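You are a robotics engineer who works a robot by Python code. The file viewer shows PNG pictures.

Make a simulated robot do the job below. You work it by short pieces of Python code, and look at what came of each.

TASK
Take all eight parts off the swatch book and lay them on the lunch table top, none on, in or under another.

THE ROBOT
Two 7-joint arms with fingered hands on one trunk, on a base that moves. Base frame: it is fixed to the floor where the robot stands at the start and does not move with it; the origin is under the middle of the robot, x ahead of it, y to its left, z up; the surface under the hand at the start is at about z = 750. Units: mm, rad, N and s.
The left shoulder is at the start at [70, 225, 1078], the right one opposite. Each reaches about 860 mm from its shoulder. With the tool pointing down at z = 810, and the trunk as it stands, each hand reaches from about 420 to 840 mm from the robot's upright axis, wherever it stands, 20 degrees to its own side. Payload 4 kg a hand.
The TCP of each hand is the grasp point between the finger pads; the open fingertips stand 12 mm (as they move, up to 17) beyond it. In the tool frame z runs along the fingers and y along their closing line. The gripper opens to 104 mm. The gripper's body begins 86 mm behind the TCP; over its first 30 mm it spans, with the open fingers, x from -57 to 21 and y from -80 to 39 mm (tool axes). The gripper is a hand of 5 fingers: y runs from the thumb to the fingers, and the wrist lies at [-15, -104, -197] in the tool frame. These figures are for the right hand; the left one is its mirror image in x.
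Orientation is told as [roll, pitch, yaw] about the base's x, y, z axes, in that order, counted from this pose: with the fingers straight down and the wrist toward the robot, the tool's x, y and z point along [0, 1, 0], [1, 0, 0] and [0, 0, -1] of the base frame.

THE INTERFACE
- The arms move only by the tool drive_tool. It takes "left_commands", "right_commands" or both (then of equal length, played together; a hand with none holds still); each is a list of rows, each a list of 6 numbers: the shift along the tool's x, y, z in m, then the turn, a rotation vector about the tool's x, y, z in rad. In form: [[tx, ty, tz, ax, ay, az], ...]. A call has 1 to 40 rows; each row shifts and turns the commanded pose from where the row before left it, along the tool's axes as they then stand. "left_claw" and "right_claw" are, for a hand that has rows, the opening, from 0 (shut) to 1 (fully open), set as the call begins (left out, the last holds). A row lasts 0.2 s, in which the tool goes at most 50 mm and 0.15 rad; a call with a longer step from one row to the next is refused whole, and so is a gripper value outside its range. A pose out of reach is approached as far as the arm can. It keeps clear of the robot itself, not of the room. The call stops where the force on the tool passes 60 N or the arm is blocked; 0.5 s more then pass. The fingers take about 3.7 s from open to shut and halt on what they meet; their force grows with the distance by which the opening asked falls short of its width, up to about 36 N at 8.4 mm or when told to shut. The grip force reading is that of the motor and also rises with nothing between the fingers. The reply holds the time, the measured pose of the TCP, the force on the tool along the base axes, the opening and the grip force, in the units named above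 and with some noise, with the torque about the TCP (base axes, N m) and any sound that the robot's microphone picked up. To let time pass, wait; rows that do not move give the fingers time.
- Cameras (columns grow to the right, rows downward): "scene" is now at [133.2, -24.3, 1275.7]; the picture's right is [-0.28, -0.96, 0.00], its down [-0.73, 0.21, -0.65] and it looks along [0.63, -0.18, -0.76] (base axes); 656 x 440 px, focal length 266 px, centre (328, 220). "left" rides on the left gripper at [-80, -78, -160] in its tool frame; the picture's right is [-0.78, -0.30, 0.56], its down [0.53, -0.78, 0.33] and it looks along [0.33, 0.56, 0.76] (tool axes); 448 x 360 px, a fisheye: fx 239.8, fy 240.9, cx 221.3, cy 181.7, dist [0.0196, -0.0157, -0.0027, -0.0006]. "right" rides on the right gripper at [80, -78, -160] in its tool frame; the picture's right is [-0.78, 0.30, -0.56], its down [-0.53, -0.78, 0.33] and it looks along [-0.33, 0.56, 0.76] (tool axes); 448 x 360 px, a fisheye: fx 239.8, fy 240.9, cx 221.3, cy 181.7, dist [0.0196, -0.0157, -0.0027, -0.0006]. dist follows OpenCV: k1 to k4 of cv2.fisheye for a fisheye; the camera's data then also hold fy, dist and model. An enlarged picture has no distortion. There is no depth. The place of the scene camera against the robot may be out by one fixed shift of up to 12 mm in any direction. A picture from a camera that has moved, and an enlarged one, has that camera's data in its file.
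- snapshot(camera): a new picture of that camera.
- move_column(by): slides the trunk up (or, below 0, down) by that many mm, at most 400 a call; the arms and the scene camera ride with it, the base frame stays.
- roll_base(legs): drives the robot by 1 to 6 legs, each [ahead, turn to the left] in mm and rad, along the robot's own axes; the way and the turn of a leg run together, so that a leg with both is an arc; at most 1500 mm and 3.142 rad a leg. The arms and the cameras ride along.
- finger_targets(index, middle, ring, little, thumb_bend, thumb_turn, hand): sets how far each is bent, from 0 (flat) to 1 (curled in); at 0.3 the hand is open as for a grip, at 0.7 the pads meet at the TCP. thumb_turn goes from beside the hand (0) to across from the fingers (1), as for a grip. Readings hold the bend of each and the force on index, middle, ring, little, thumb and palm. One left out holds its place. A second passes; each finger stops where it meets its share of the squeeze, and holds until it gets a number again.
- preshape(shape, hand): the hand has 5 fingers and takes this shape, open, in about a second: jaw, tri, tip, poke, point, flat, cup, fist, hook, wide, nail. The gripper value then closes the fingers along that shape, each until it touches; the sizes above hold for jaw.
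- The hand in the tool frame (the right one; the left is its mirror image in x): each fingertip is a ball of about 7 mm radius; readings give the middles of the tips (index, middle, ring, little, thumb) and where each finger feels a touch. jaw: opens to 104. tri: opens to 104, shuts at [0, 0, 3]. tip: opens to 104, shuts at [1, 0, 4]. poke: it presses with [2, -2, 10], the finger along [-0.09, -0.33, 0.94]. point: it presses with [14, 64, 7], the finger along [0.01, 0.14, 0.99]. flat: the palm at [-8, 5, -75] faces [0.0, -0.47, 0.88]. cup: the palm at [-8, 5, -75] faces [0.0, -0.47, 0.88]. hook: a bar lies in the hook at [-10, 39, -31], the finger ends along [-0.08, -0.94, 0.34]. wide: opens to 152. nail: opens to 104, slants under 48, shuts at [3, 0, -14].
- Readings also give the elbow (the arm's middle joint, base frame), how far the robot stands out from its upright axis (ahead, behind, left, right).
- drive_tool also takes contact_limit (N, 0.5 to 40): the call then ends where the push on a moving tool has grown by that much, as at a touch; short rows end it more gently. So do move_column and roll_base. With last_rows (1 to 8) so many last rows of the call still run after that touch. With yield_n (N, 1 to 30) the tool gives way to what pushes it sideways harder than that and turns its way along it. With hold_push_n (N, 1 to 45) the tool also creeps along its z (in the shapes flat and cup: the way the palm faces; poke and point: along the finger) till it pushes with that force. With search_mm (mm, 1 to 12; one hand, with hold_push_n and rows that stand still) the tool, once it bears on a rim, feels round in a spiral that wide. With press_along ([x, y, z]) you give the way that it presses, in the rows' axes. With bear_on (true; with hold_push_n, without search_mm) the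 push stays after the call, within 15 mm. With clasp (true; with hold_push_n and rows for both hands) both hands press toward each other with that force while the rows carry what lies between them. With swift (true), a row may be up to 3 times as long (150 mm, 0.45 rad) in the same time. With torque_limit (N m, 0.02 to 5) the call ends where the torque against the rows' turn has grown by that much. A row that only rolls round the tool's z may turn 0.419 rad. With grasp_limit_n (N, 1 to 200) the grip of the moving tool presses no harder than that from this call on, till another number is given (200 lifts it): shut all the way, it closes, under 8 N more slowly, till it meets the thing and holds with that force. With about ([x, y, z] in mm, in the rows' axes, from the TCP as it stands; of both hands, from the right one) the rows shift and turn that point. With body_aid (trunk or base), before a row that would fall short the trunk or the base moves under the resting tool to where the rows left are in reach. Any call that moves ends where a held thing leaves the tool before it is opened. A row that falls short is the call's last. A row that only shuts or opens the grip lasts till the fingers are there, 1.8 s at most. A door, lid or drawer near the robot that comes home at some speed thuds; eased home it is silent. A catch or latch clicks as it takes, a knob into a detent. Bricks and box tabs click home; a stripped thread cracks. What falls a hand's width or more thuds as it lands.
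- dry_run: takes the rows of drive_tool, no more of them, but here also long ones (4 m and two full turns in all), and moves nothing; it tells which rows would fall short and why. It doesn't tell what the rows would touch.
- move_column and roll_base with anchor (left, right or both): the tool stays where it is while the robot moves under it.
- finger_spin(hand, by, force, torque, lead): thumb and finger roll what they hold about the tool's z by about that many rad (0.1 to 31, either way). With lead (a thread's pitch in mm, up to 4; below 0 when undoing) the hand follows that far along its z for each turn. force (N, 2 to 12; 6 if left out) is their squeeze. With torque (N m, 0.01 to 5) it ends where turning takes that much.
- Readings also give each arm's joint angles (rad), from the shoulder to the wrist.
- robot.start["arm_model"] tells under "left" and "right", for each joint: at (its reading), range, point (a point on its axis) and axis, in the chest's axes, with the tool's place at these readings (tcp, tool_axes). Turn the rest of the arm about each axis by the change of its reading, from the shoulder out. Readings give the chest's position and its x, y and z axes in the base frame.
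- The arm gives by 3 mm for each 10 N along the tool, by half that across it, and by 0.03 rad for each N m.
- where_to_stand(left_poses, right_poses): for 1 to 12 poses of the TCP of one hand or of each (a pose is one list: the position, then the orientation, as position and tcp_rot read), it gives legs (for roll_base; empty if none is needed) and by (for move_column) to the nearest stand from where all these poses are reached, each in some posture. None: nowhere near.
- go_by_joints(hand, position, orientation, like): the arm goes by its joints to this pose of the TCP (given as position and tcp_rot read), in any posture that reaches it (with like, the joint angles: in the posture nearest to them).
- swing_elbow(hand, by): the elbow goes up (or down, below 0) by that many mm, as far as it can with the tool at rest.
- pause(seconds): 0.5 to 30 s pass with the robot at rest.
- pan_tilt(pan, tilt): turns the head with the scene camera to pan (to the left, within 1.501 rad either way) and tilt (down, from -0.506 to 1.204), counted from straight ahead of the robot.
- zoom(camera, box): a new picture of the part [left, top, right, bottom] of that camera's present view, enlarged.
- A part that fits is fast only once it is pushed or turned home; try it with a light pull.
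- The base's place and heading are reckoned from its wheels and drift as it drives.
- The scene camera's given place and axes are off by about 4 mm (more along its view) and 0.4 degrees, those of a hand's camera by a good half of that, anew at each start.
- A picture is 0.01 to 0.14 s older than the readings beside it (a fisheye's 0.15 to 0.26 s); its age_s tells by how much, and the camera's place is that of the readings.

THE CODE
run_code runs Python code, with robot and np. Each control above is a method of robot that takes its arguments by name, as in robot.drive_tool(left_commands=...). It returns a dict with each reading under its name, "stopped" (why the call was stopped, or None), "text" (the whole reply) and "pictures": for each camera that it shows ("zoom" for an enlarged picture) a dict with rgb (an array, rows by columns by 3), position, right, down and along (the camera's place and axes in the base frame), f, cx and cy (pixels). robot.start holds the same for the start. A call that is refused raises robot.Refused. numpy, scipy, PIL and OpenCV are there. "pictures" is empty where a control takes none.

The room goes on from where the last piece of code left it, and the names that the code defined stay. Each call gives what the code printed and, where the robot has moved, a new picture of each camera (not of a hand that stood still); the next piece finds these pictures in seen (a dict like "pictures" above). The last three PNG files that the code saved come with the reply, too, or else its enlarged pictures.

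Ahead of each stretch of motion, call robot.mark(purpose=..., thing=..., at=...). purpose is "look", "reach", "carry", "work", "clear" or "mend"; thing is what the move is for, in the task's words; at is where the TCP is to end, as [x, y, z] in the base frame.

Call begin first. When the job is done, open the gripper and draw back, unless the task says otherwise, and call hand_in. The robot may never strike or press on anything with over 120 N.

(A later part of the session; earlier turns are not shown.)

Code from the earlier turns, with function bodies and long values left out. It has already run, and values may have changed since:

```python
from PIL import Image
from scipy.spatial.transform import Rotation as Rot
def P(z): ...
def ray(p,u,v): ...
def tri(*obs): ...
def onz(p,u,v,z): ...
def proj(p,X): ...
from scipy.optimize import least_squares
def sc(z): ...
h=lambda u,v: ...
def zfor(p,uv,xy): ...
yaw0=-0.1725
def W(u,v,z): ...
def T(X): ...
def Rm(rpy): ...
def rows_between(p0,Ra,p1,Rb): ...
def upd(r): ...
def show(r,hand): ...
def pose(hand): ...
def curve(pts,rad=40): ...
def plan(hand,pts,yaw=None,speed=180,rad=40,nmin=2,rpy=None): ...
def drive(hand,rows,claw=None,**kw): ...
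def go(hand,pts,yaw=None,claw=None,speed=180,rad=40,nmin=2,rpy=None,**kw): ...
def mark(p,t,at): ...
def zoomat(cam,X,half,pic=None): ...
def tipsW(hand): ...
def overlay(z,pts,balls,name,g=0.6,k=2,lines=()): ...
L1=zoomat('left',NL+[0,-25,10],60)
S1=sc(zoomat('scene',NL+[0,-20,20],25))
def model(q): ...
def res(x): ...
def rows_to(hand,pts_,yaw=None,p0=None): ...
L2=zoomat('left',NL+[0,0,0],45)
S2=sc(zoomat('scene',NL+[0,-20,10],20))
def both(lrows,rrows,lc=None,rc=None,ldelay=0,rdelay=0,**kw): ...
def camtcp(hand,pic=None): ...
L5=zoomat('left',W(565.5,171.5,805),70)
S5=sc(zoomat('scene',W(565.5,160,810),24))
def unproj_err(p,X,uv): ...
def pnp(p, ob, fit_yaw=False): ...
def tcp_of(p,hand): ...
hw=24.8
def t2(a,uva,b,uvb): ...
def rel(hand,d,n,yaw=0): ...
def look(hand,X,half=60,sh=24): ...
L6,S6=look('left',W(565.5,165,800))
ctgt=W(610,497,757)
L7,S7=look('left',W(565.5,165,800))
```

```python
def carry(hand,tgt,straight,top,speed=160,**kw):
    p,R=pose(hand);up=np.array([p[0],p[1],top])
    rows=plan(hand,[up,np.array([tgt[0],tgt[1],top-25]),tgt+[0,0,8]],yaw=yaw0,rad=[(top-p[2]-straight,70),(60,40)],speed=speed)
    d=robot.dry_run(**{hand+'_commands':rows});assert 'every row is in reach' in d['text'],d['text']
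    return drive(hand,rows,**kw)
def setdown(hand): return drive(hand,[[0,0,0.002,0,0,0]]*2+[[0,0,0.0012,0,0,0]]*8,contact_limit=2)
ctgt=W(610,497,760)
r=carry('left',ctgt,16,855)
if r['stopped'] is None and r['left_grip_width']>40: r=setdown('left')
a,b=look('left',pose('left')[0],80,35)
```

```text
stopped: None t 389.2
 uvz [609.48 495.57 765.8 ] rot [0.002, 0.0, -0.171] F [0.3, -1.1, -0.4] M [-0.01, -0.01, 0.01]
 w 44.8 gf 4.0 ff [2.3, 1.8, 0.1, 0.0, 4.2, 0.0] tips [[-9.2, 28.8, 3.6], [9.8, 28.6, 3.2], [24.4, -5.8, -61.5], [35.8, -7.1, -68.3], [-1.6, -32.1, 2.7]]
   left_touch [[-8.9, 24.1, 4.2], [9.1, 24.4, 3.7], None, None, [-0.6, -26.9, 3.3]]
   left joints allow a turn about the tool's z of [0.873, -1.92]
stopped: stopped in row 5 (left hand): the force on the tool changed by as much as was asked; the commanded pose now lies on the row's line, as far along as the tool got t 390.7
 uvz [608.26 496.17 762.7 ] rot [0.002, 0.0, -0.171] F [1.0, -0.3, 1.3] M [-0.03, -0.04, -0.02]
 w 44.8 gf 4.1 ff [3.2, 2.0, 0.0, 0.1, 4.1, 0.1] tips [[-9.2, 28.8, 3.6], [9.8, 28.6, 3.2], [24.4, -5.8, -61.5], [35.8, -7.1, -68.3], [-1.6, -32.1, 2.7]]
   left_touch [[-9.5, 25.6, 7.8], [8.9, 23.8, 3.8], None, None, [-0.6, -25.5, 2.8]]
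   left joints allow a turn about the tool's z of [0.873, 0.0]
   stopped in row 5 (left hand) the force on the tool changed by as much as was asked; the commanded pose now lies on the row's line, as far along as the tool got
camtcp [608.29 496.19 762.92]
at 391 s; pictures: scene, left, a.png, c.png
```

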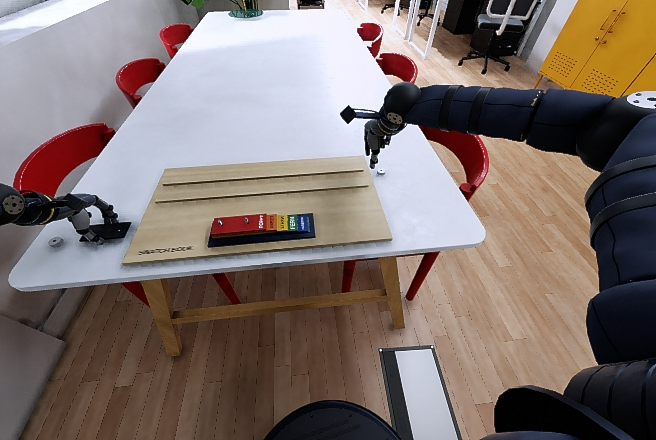

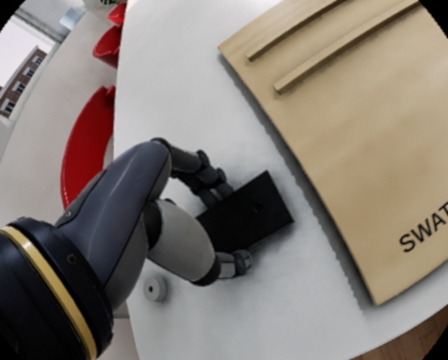

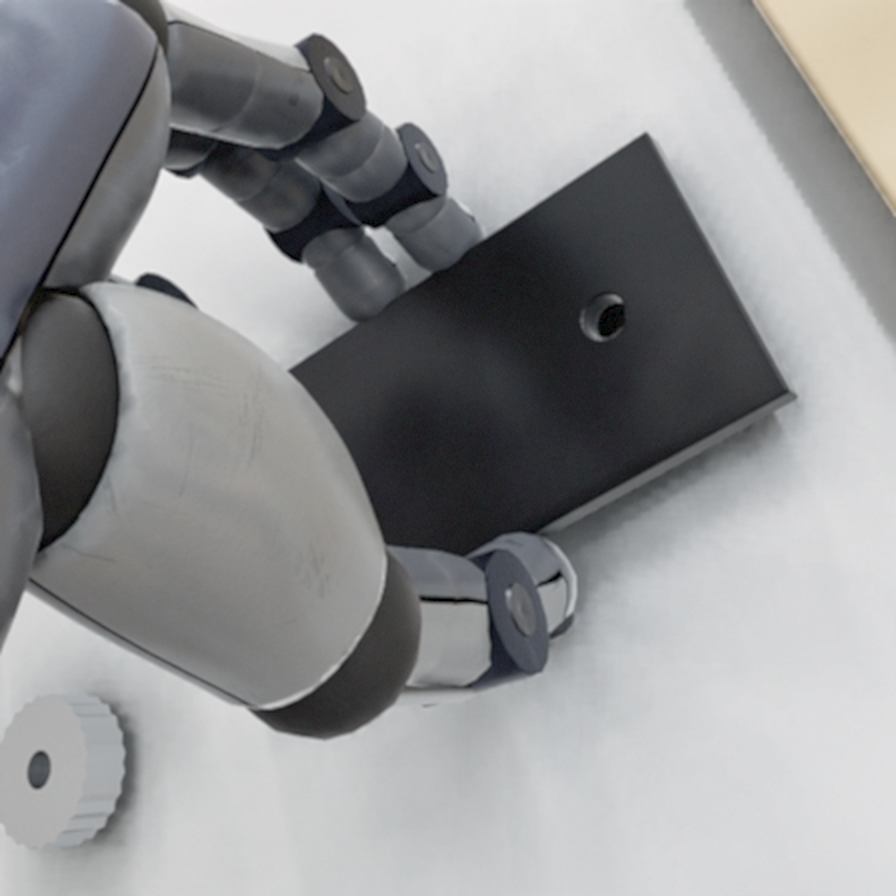

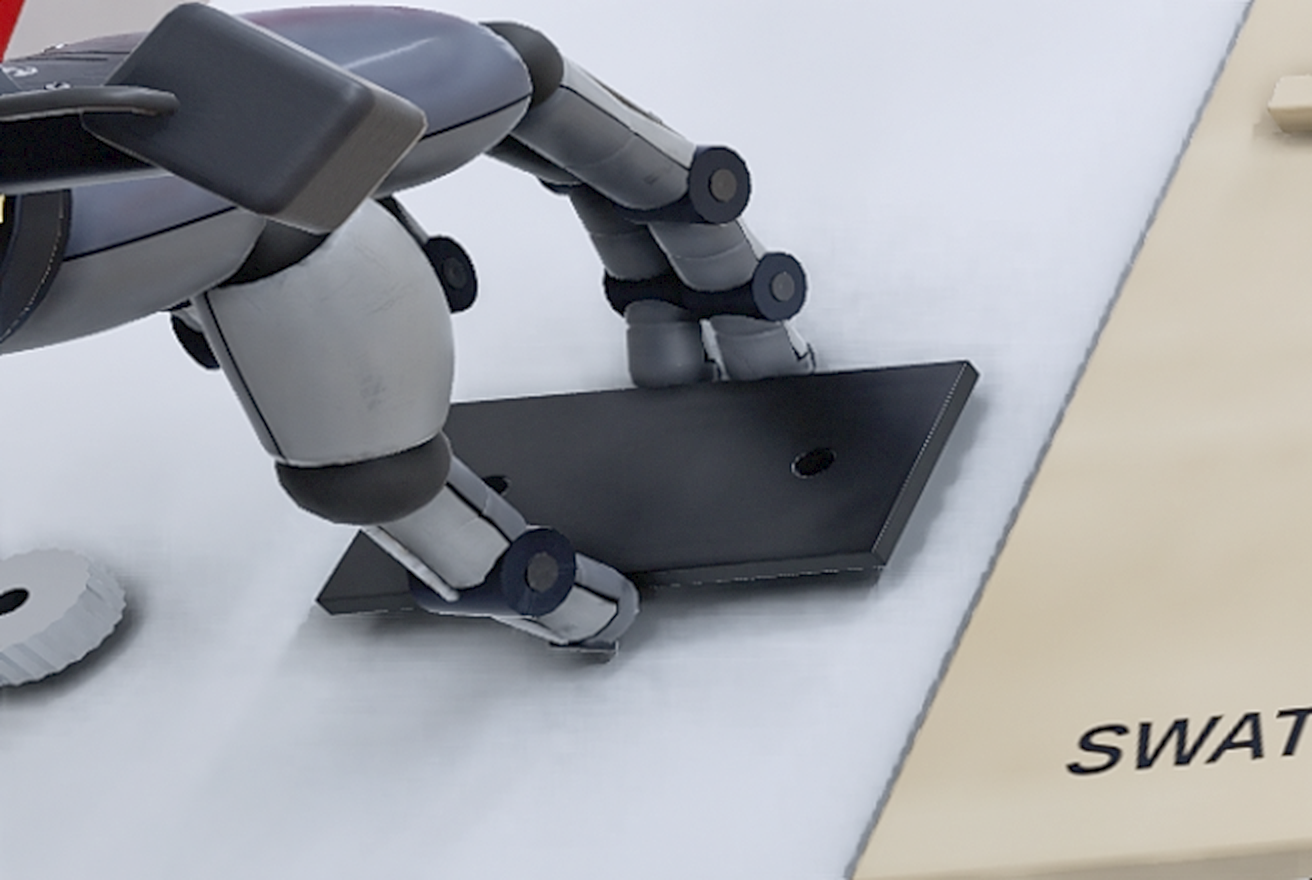

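```python
def release(hand,thing,nxt):
    mark('clear',thing,nxt);return drive(hand,[[0]*6],claw=60/104)
def reach(hand,thing,g,top=850):
    p,R=pose(hand);mark('reach',thing,g)
    pts_=[np.array([g[0],g[1],top]),g];rad=[(80,top-g[2]-22)]
    if p[2]<800: pts_=[np.array([p[0],p[1],top-25])]+pts_;rad=[(top-25-p[2]-22,60)]+rad
    r=go(hand,pts_,yaw=yaw0,claw=63/104,rad=rad);return r
g=W(565.6,160,798.2)
r=release('left','black cover',pose('left')[0]+[0,0,60])
r=reach('left','red swatch POPPY',g)
a,b=look('left',W(565.5,150,797),70)
np.set_printoptions(precision=2)
x,f=pnp(L6,[((0,-30,13),(540,293)),((hw,-49.8,0),(652,54)),((-hw,-49.8,0),(849,421))]);print('ref',tcp_of(L6,'left')[0]-x[:3],f)
```

```text
stopped: None t 392.2
 uvz [608.15 496.25 762.6 ] rot [0.002, 0.0, -0.171] F [-0.2, 0.1, 0.3] M [0.03, 0.0, 0.02]
 w 60.7 gf 0.1 ff [0.0, 0.4, 0.0, 0.0, 0.1, 0.1] tips [[-8.8, 38.2, 4.0], [9.3, 37.2, 3.9], [25.2, -5.2, -56.7], [37.1, -7.0, -62.8], [0.4, -37.2, 3.0]]
   left_mean force [-0.05, 0.29, 0.47]
   left_touch [None, [12.9, 36.6, 12.2], None, None, None]
   right_mean force [0.02, -0.17, -0.22]
   left joints allow a turn about the tool's z of [0.873, 0.0]
stopped: None t 396.1
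 uvz [564.22 159.92 798.8 ] rot [0.002, 0.002, -0.171] F [0.3, 0.4, 0.0] M [-0.01, 0.01, 0.01]
 w 62.4 gf 0.0 ff [0.0, 0.1, 0.0, 0.0, 0.0, 0.0] tips [[-8.8, 37.7, 3.8], [8.9, 39.0, 4.1], [24.2, -7.5, -55.6], [36.0, -8.0, -62.0], [-0.3, -39.2, 2.7]]
   left joints allow a turn about the tool's z of [0.698, -2.618]
camtcp [564.58 159.69 799.67]
ref [-0.6  -0.54  5.87] [ 0.2  -2.76 -1.07  1.52  0.73  1.29  0.35]
at 396 s; pictures: scene, left, a.png, c.png
```

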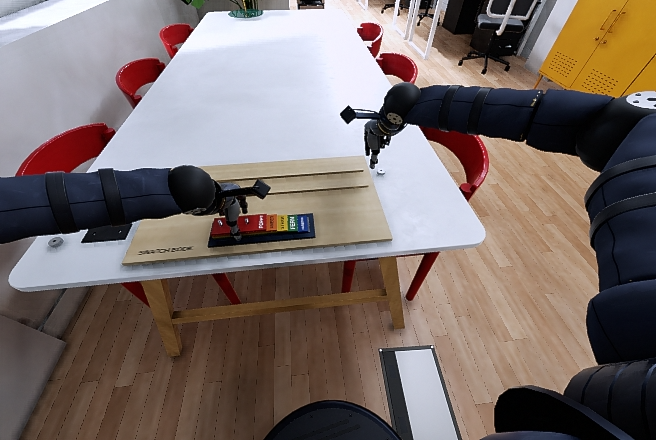

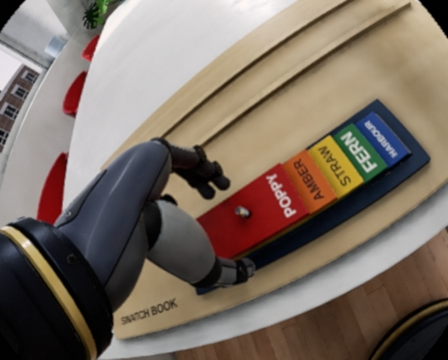

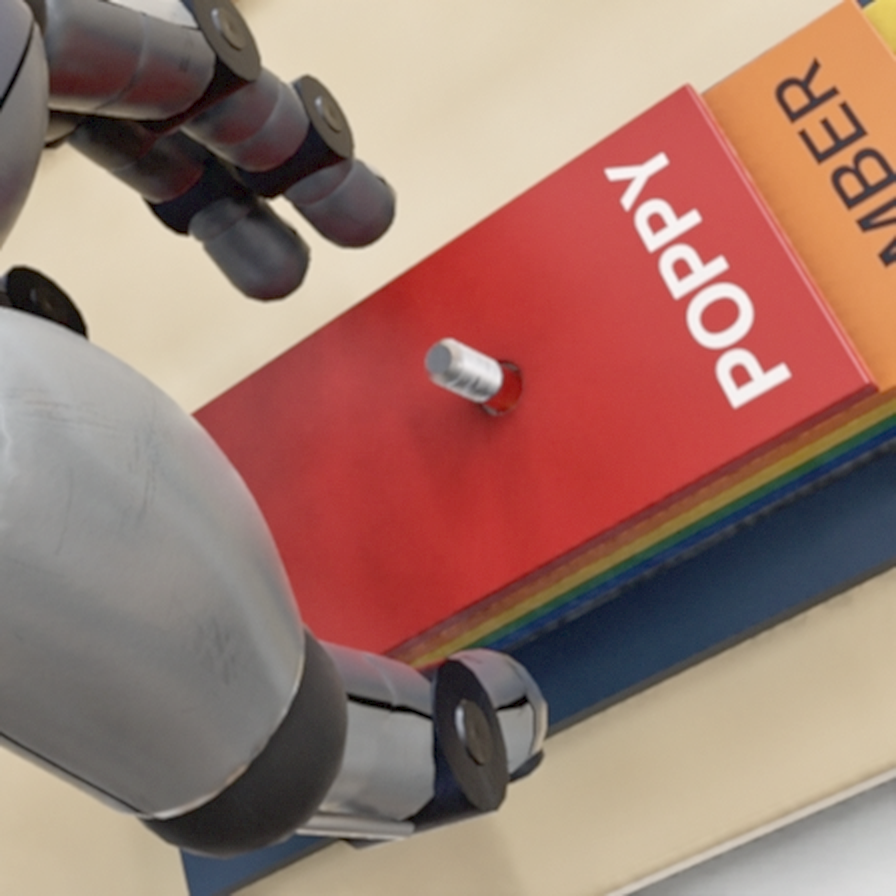

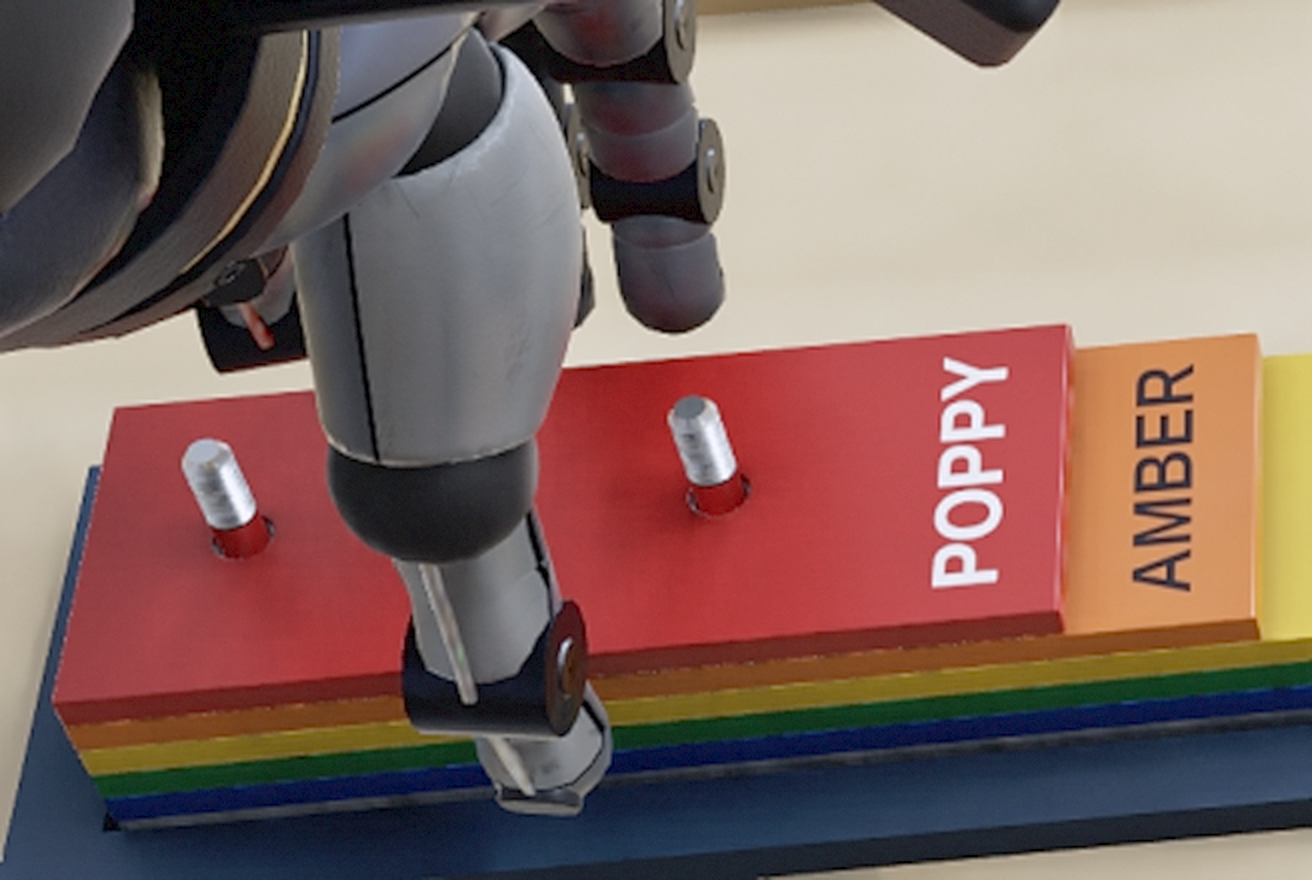

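```python
x,f=pnp(a,[((0,-30,17.5),(440,358)),((hw,-73.8,0),(688,84)),((-hw,-73.8,0),(869,383))]);print('now',tcp_of(a,'left')[0]-x[:3],f)
x,f=pnp(L7,[((0,-30,5),(538,291)),((hw,-49.8,0),(619,33)),((-hw,-49.8,0),(816,396))]);print('ref2',tcp_of(L7,'left')[0]-x[:3],f)
# plate edges in the tool frame if its top were 3.1 mm below the TCP
for nm,p,uvs in (('ref',L6,[(652,54),(849,421),(150,384)]),('now',a,[(688,84),(869,383),(192,414)])):
    t=tcp_of(p,'left')[0];print(nm,[T(onz(p,*(np.array(h(*uv))+.5),t[2]-6))-t for uv in uvs])
print(T(onz(S6,*h(979,34),950)),T(onz(b,*h(990,65),945.5)))
```

```text
now [ -2.85 -12.53  11.69] [-0.28 -0.13  0.21  0.31  0.08 -0.14  0.4 ]
ref2 [ 0.   -0.46  5.13] [ 1.15 -3.42 -1.88  1.27  0.56  2.03  0.69]
ref [array([ 26.02, -49.47,  -6.  ]), array([-23.51, -49.42,  -6.  ]), array([25.91, 30.82, -6.  ])]
now [array([ 24.83, -61.68,  -6.  ]), array([-23.26, -62.05,  -6.  ]), array([23.89, 30.36, -6.  ])]
[484.2   87.78 950.  ] [484.65  75.93 945.5 ]
at 396 s; pictures: none, as the robot has not moved
```

```python
hh=lambda uv:np.array(h(*uv))+.5
t0_=tcp_of(L6,'left')[0];t1_=tcp_of(a,'left')[0]
print(tcp_of(L6,'left')[1]*1000,tcp_of(a,'left')[1]*1000)
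r0=t0_-T(onz(L6,*hh((540,293)),t0_[2]+7))
for dz in (-5.5,-4.5,-3.5,-2.5,-1.5,0,1.5):
    r1=t1_-T(onz(a,*hh((440,358)),t1_[2]+7-dz))
    print(dz,r1-r0,T(onz(b,*h(990,65),950+dz))-T(onz(S6,*h(979,34),950)))
print(T(onz(S6,*h(818,400),812)),T(onz(b,*h(692,408),812)))
q=zoomat('left',W(545,102,795),22);overlay(q,[],[],'a.png',g=0.8)
Image.fromarray(L6['rgb'][160:260,348:448]).resize((800,800),Image.BICUBIC).point(lambda v:255*(v/255)**0.5).save('b.png')
Image.fromarray(a['rgb'][140:240,348:448]).resize((800,800),Image.BICUBIC).point(lambda v:255*(v/255)**0.8).save('c.png')
```

```text
[   1.87    0.03 -172.27] [   2.89    1.69 -171.58]
-5.5 [ 0.84 -8.89 -5.5 ] [  1.5  -11.61  -5.5 ]
-4.5 [ 0.31 -9.3  -4.5 ] [  0.46 -11.85  -4.5 ]
-3.5 [-0.21 -9.71 -3.5 ] [ -0.58 -12.08  -3.5 ]
-2.5 [ -0.73 -10.12  -2.5 ] [ -1.63 -12.31  -2.5 ]
-1.5 [ -1.26 -10.53  -1.5 ] [ -2.67 -12.55  -1.5 ]
0 [ -2.04 -11.14   0.  ] [ -4.23 -12.9    0.  ]
1.5 [ -2.83 -11.76   1.5 ] [ -5.79 -13.25   1.5 ]
[566.23 141.49 812.  ] [566.06 141.53 812.  ]
at 396 s; pictures: a.png, b.png, c.png
```

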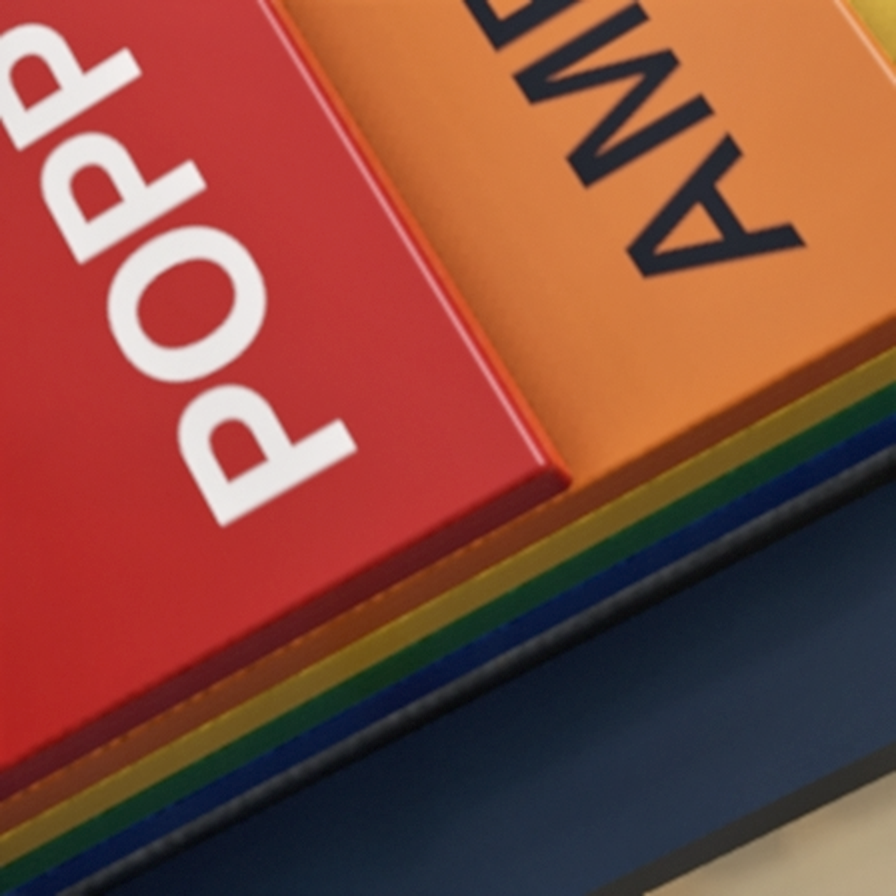

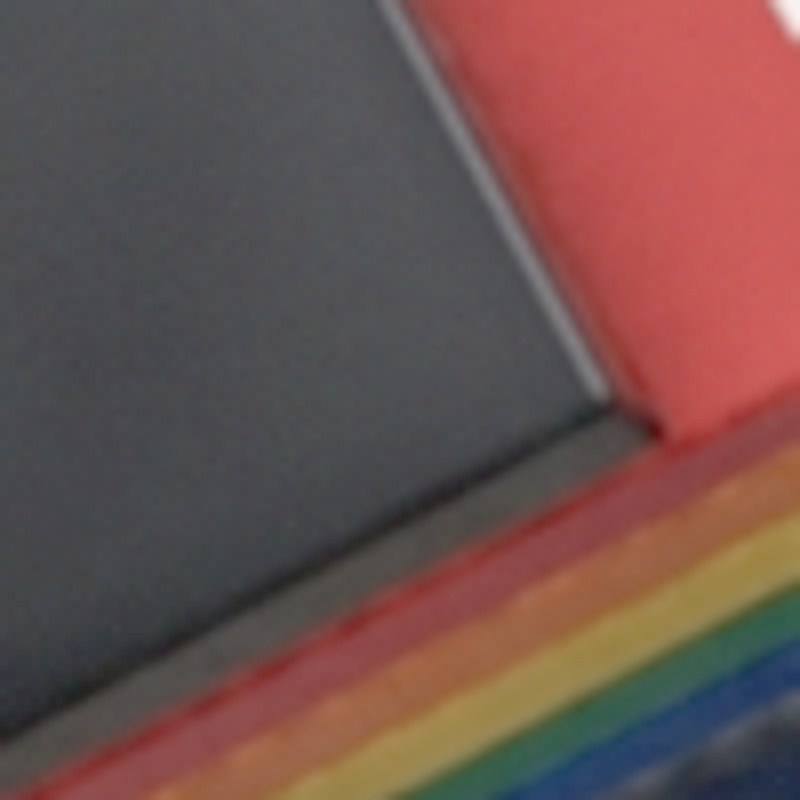

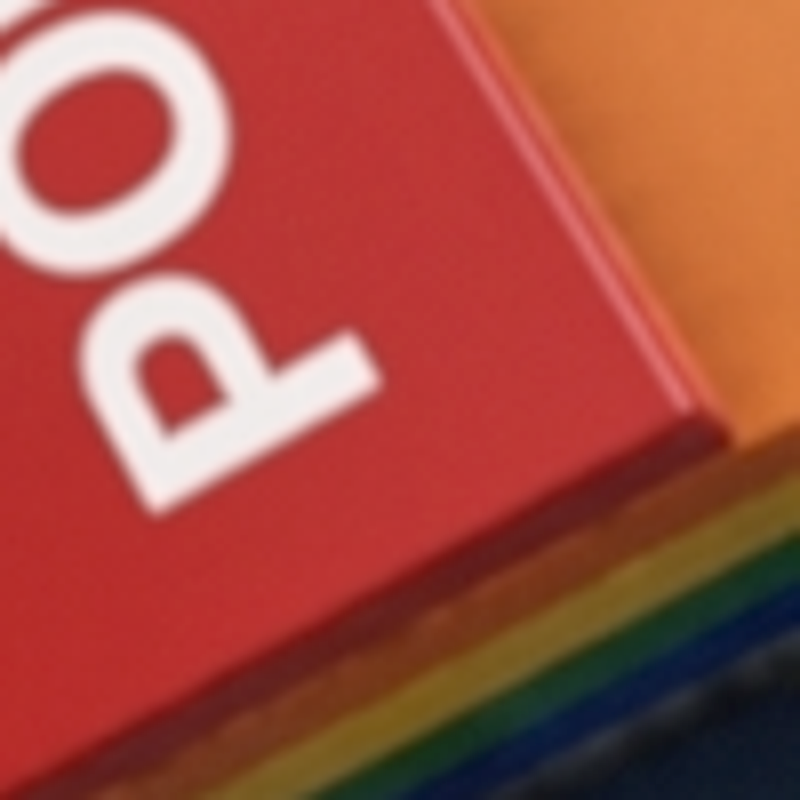

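```python
print(T(onz(q,*hh((547,462)),795)),T(onz(a,*hh((869,383)),795)))
print(T(onz(q,*hh((222,526)),795)),T(onz(a,*hh((735,409)),795)))
for p in (L6,L7,a,q): print({k:v for k,v in p.items() if k in('f','cx','cy','position','age_s')})
# same features of the red swatch in the reference view and now
for nm,p,F in (('L6',L6,[(736,68),(770,111),(809,39)]),('L7',L7,[(725,73),(757,113),(796,46)]),('now',a,[(604,172),(630,213),(662,152)])):
    print(nm,[T(onz(p,*hh(uv),792.5)) for uv in F])
print(T(onz(L6,*hh((540,293)),810)),T(onz(L7,*hh((538,291)),810)),T(onz(a,*hh((440,358)),810)))
for nm,p,F in (('S6 cover',S6,[(1007,309),(987,596)]),('S6 red',S6,[(1194,317),(1186,603)]),('b red',b,[(1068,323),(1060,610)])):
    X=[T(onz(p,*h(*uv),799.5 if 'cover' in nm else 795)) for uv in F];print(nm,X,X[0]-X[1])
```

```text
[541.18  97.39 795.  ] [540.89  97.5  795.  ]
[546.22 112.8  795.  ] [545.92 112.79 795.  ]
{'position': array([497.5,   7.6, 962.5]), 'f': 823.1, 'cx': 166.5, 'cy': 66.9, 'age_s': 0.2}
{'position': array([497.5,   5.9, 971.5]), 'f': 817.4, 'cx': 151.2, 'cy': 55.8, 'age_s': 0.199}
{'position': array([493.3,  -5.6, 959.6]), 'f': 692.9, 'cx': 170.5, 'cy': 97.1, 'age_s': 0.225}
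{'position': array([493.3,  -5.6, 959.6]), 'f': 1671.2, 'cx': -363.1, 'cy': 6.1, 'age_s': 0.225}
L6 [array([587.44, 116.63, 792.5 ]), array([580.28, 115.72, 792.5 ]), array([585.49, 107.89, 792.5 ])]
L7 [array([588.04, 115.7 , 792.5 ]), array([581.14, 114.78, 792.5 ]), array([586.03, 106.9 , 792.5 ])]
now [array([585.59, 114.1 , 792.5 ]), array([577.93, 113.54, 792.5 ]), array([583.29, 105.75, 792.5 ])]
[566.92 143.92 810.  ] [567.48 143.21 810.  ] [565.22 140.34 810.  ]
S6 cover [array([591.1 , 122.07, 799.5 ]), array([542.22, 121.53, 799.5 ])] [48.88  0.54  0.  ]
S6 red [array([591.12,  98.54, 795.  ]), array([542.04,  97.73, 795.  ])] [49.08  0.81  0.  ]
b red [array([591.24,  98.52, 795.  ]), array([541.99,  97.71, 795.  ])] [49.25  0.81  0.  ]
at 396 s; pictures: none, as the robot has not moved
```

```python
q1=zoomat('left',W(566,20,775),50);q2=zoomat('left',W(575,130,800),40);s1=sc(zoomat('scene',W(566,70,785),28))
overlay(q1,[],[],'a.png');overlay(q2,[],[],'b.png');overlay(s1,[],[],'c.png')
for p in (q1,q2): print({k:v for k,v in p.items() if k in('f','cx','cy','position','age_s')})
```

```text
{'position': array([493.3,  -5.6, 959.6]), 'f': 583.4, 'cx': -274.8, 'cy': 367.4, 'age_s': 0.225}
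{'position': array([493.3,  -5.6, 959.6]), 'f': 1288.6, 'cx': 56.3, 'cy': 142.8, 'age_s': 0.225}
at 396 s; pictures: a.png, b.png, c.png
```

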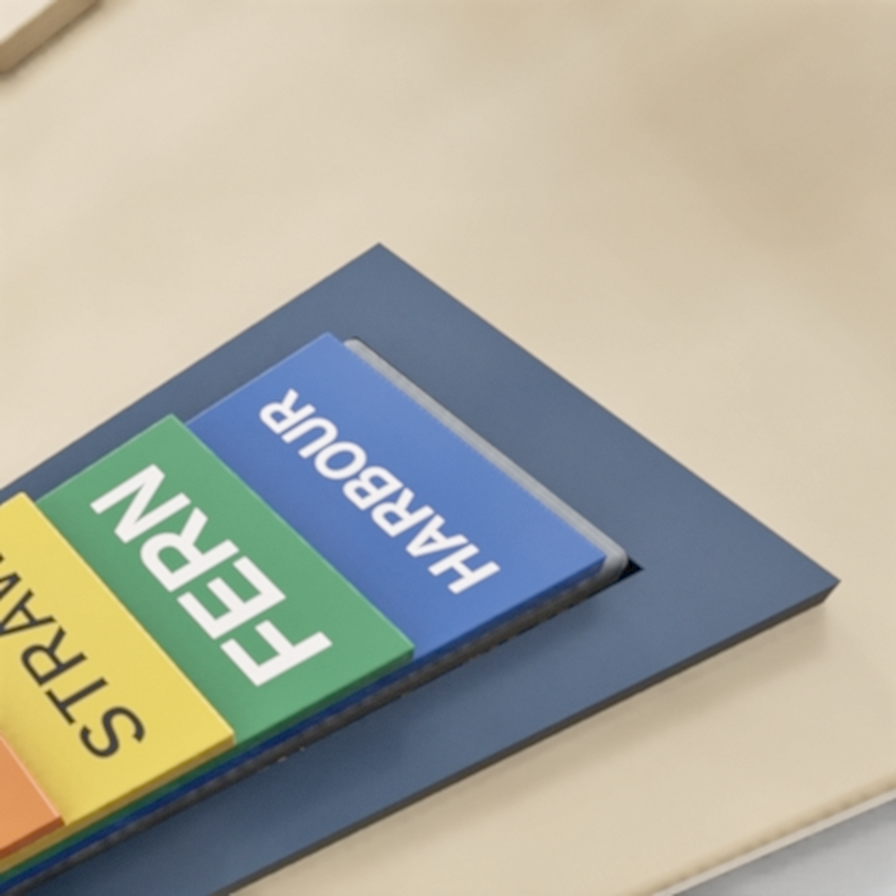

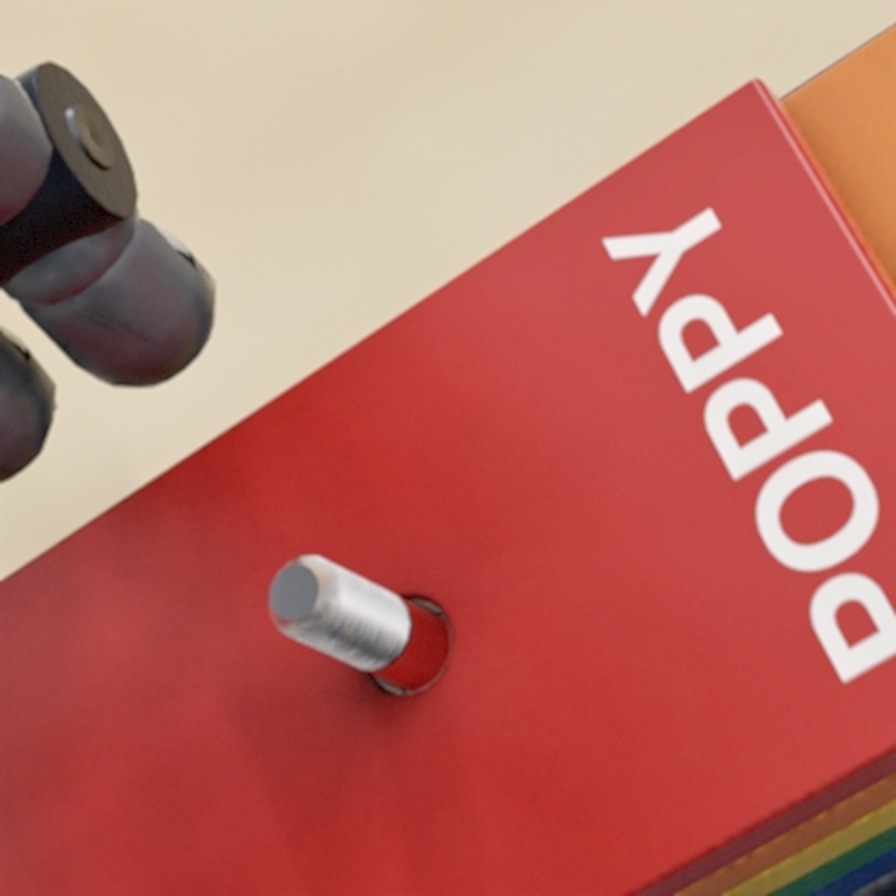

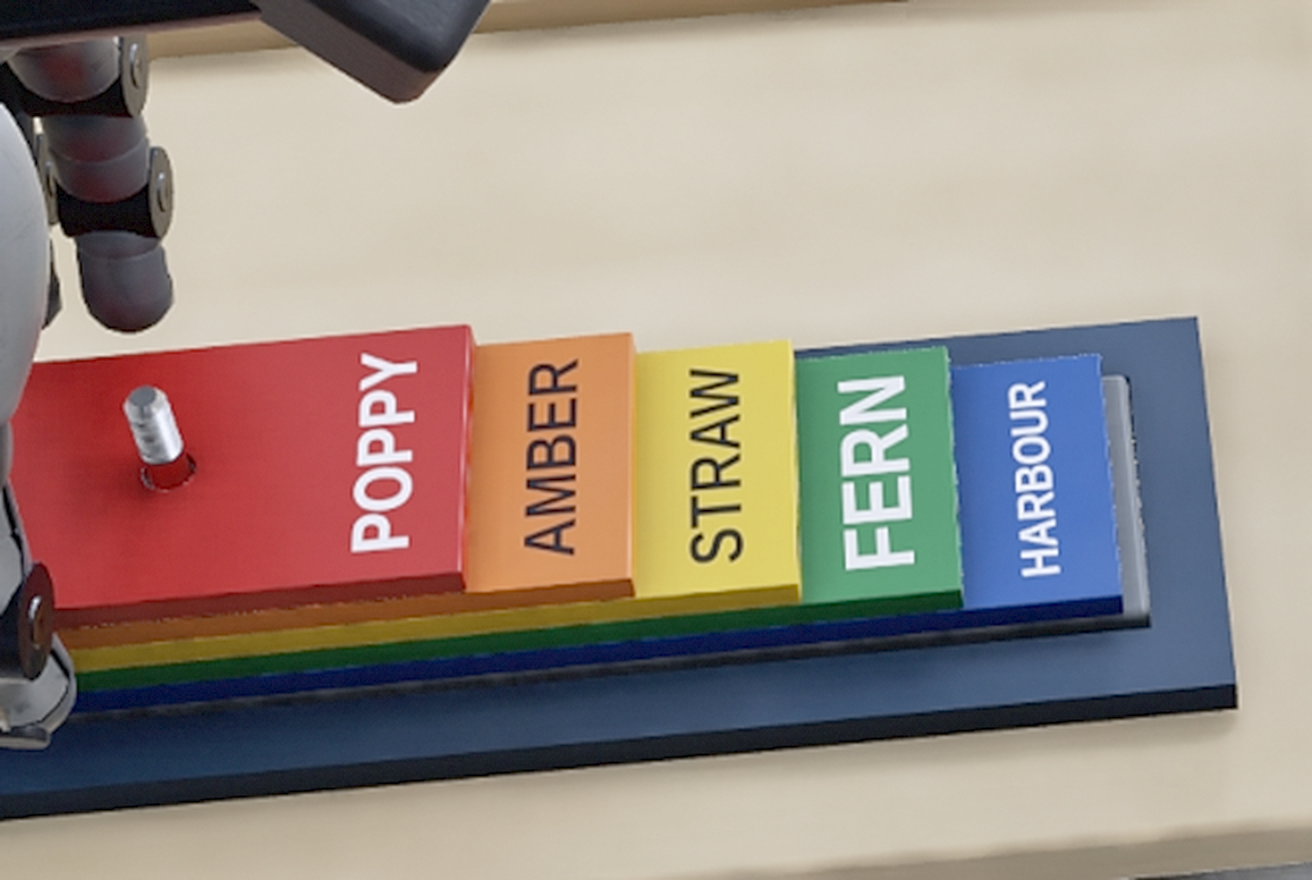

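```python
M=[(q2,(295,592),(145,397),812),(q2,(757,79),(469,324),795),(q,(547,462),(461,572),795),(q1,(24,492),(790,340),785),(q1,(233,736),(799,583),785),(q1,(172,413),(946,346),780),(q1,(414,648),(962,589),780),(q1,(330,332),(1100,354),775),(q1,(606,556),(1122,596),775),(q1,(380,243),(1196,316),767),(q1,(840,580),(1235,683),767)]
XW=[onz(s1,*hh(m[2]),m[3]) for m in M]
def rs(x,sig):
    r=[]
    for m,X in zip(M,XW):
        p=dict(m[0]);Rr=Rot.from_rotvec(x[3:])
        p['position']=p['position']+W(*x[:3])
        for k in('right','down','along'):p[k]=Rr.apply(p[k])
        r+=list(proj(p,X)-hh(m[1]))
    return np.r_[r,x[3:]/sig]
for sig in (0.0005,0.003,0.05):
    s=least_squares(rs,np.zeros(6),args=(sig,),x_scale=[1,1,1,.005,.005,.005]);print(s.x[:3],s.x[3:]*1000,s.fun)
print(T(onz(q2,*hh((295,592)),810)),T(onz(q2,*hh((602,239)),792.5)),T(onz(q2,*hh((711,208)),792.5)))
```

```text
[-0.69 -0.09  3.94] [ 0.25 -0.21  0.29] [-0.98 -0.96 -1.52 -0.92  1.42  1.88 -0.12  0.56  1.45 -2.08  0.68  0.05  2.39 -0.84  1.25 -0.56  3.47  0.67 -3.1   0.47 -5.26  0.19  0.49 -0.42
  0.58]
[-1.38 -1.44  4.13] [ 5.93 -4.17  2.63] [-0.15 -1.2  -0.93 -0.34  0.03  1.66 -0.06  0.8   0.88 -1.97  0.83  0.17  2.05 -0.76  1.63 -0.63  3.57  0.63 -2.31  0.2  -4.54  0.04  1.98 -1.39
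  0.88]
[-2.53 -3.08  4.18] [ 12.96 -10.9    4.37] [ 0.93 -1.18 -0.25  0.72 -1.52  1.37 -0.09  1.16  0.21 -2.    0.85  0.35  1.63 -0.91  1.86 -0.73  3.67  0.24 -1.63 -0.08 -3.55 -0.59  0.26 -0.22
  0.09]
[565.22 140.53 810.  ] [586.02 113.91 792.5 ] [583.21 105.7  792.5 ]
at 396 s; pictures: none, as the robot has not moved
```

```python
def pinch(hand,d): return drive(hand,rel(hand,d,1)+[[0]*6]*3,claw=0,grasp_limit_n=4)
def held(r,hand):
    f=r[hand+'_finger forces'];return r['stopped'] is None and r[hand+'_grip_width']>41 and f[4]>2.5 and f[0]+f[1]>2.5
r=pinch('left',(1.0,0,-1.2));print(camtcp('left'))
La=zoomat('left',W(565.5,150,797),70);Lb=zoomat('left',W(566,20,775),50)
ptgt=W(528,505,762)
if held(r,'left'):
    mark('carry','red swatch POPPY to the lunch table top',ptgt)
    r=drive('left',rel('left',(0,0,12),4))
a,b=look('left',W(565.5,150,800),70)
overlay(La,[],[],'b.png')
```

```text
stopped: None t 397.4
 uvz [566.68 159.23 796.4 ] rot [0.002, 0.0, -0.171] F [0.6, 0.1, -0.1] M [0.03, 0.01, 0.0]
 w 46.8 gf 4.3 ff [1.7, 1.4, 0.0, 0.1, 2.9, 0.0] tips [[-8.4, 30.6, 3.7], [9.2, 30.1, 3.4], [25.2, -6.4, -56.8], [37.1, -8.3, -65.0], [-0.4, -31.8, 3.3]]
   left_mean force [-0.1, -0.15, 0.42]
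   left_touch [[-8.3, 24.0, 4.8], [9.9, 24.0, 4.2], None, None, [-0.1, -25.6, 4.1]]
   right_mean force [-0.04, 0.06, 0.04]
   left joints allow a turn about the tool's z of [0.698, -2.618]
[566.05 160.11 798.96]
stopped: None t 398.6
 uvz [565.18 160.29 808.7 ] rot [0.002, 0.0, -0.171] F [-0.4, -0.1, -0.5] M [0.0, -0.02, -0.03]
 w 45.1 gf 4.0 ff [2.2, 2.0, 0.1, 0.0, 4.2, 0.0] tips [[-8.0, 29.4, 3.7], [9.2, 29.9, 3.7], [25.5, -5.7, -61.9], [35.7, -7.0, -68.7], [-0.4, -31.8, 3.3]]
   left_touch [[-7.4, 23.5, 4.1], [7.6, 24.4, 3.6], None, None, [0.5, -26.1, 2.8]]
   left joints allow a turn about the tool's z of [2.618, -2.618]
camtcp [567.59 159.48 809.01]
at 399 s; pictures: scene, left, a.png, c.png, b.png
```

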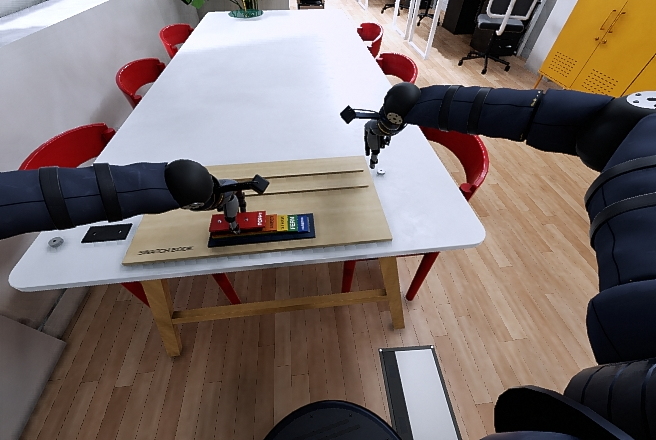

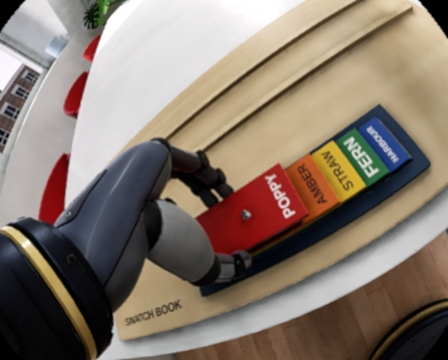

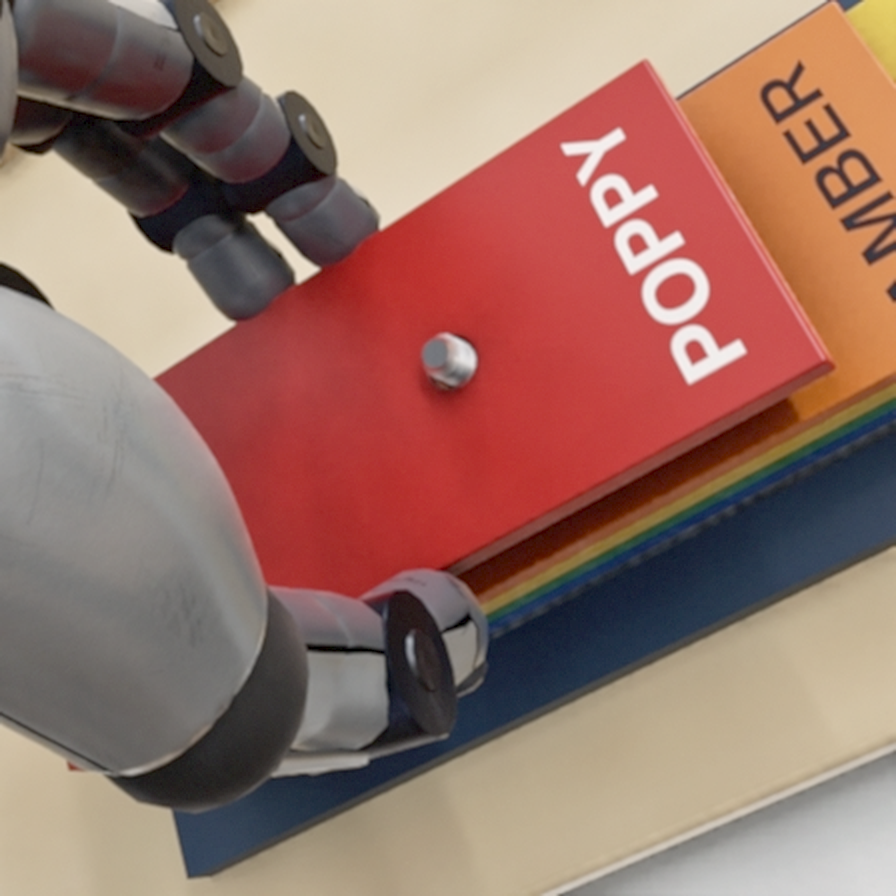

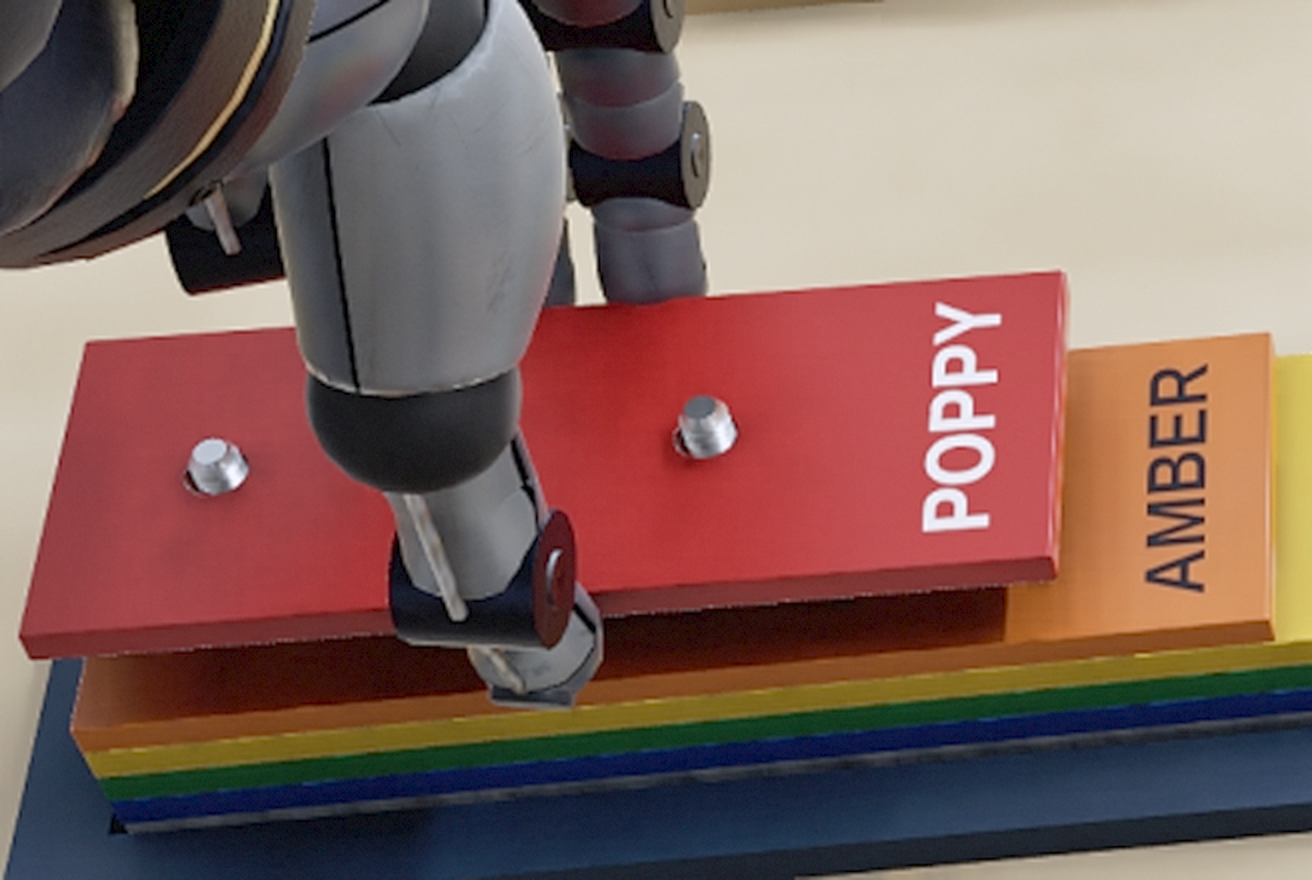

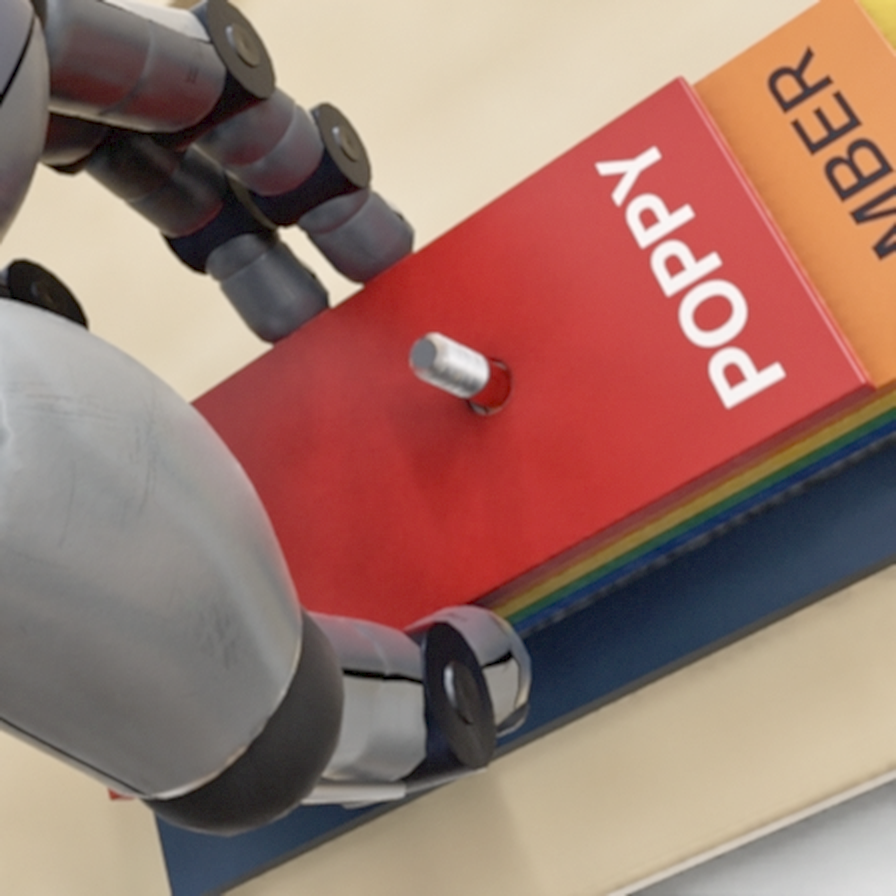

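```python
Sx=sc(seen['scene'])
print([T(onz(Sx,*uv,754)) for uv in [(80,242),(125,239),(132,223),(91,226)]])
ptgt=W(527,505,762)
r=carry('left',ptgt,16,855)
if held(r,'left'): r=setdown('left')
a,b=look('left',pose('left')[0],90,40)
```

```text
[array([587.03, 548.57, 754.  ]), array([584.25, 444.71, 754.  ]), array([635.48, 446.42, 754.  ]), array([636.77, 545.54, 754.  ])]
stopped: None t 403.2
 uvz [528.78 503.74 769.2 ] rot [-0.007, 0.001, -0.18] F [-0.7, -0.5, -0.3] M [-0.01, -0.03, 0.0]
 w 45.1 gf 4.1 ff [2.1, 2.0, 0.1, 0.1, 4.0, 0.0] tips [[-8.0, 29.4, 3.7], [9.2, 29.9, 3.7], [25.5, -5.7, -61.9], [35.7, -7.0, -68.7], [-0.4, -31.8, 3.3]]
   left_touch [[-7.8, 23.3, 3.5], [8.0, 24.2, 4.5], None, None, [-0.2, -26.0, 2.6]]
   left joints allow a turn about the tool's z of [0.0, -2.793]
stopped: stopped in row 7 (left hand): the force on the tool changed by as much as was asked; the commanded pose now lies on the row's line, as far along as the tool got t 405.1
 uvz [530.04 504.67 762.6 ] rot [-0.007, -0.001, -0.18] F [-0.1, -0.3, 0.7] M [0.02, -0.03, 0.02]
 w 45.2 gf 4.3 ff [2.9, 2.3, 0.0, 0.0, 4.2, 0.0] tips [[-8.0, 29.4, 3.7], [9.2, 29.9, 3.7], [25.5, -5.7, -61.9], [35.7, -7.0, -68.7], [-0.4, -31.8, 3.3]]
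   left_touch [[-9.3, 24.4, 5.6], [8.8, 23.5, 4.9], None, None, [1.0, -26.3, 3.0]]
   left joints allow a turn about the tool's z of [0.0, 0.0]
   stopped in row 7 (left hand) the force on the tool changed by as much as was asked; the commanded pose now lies on the row's line, as far along as the tool got
camtcp [530.15 505.28 762.29]
at 405 s; pictures: scene, left, a.png, c.png
```

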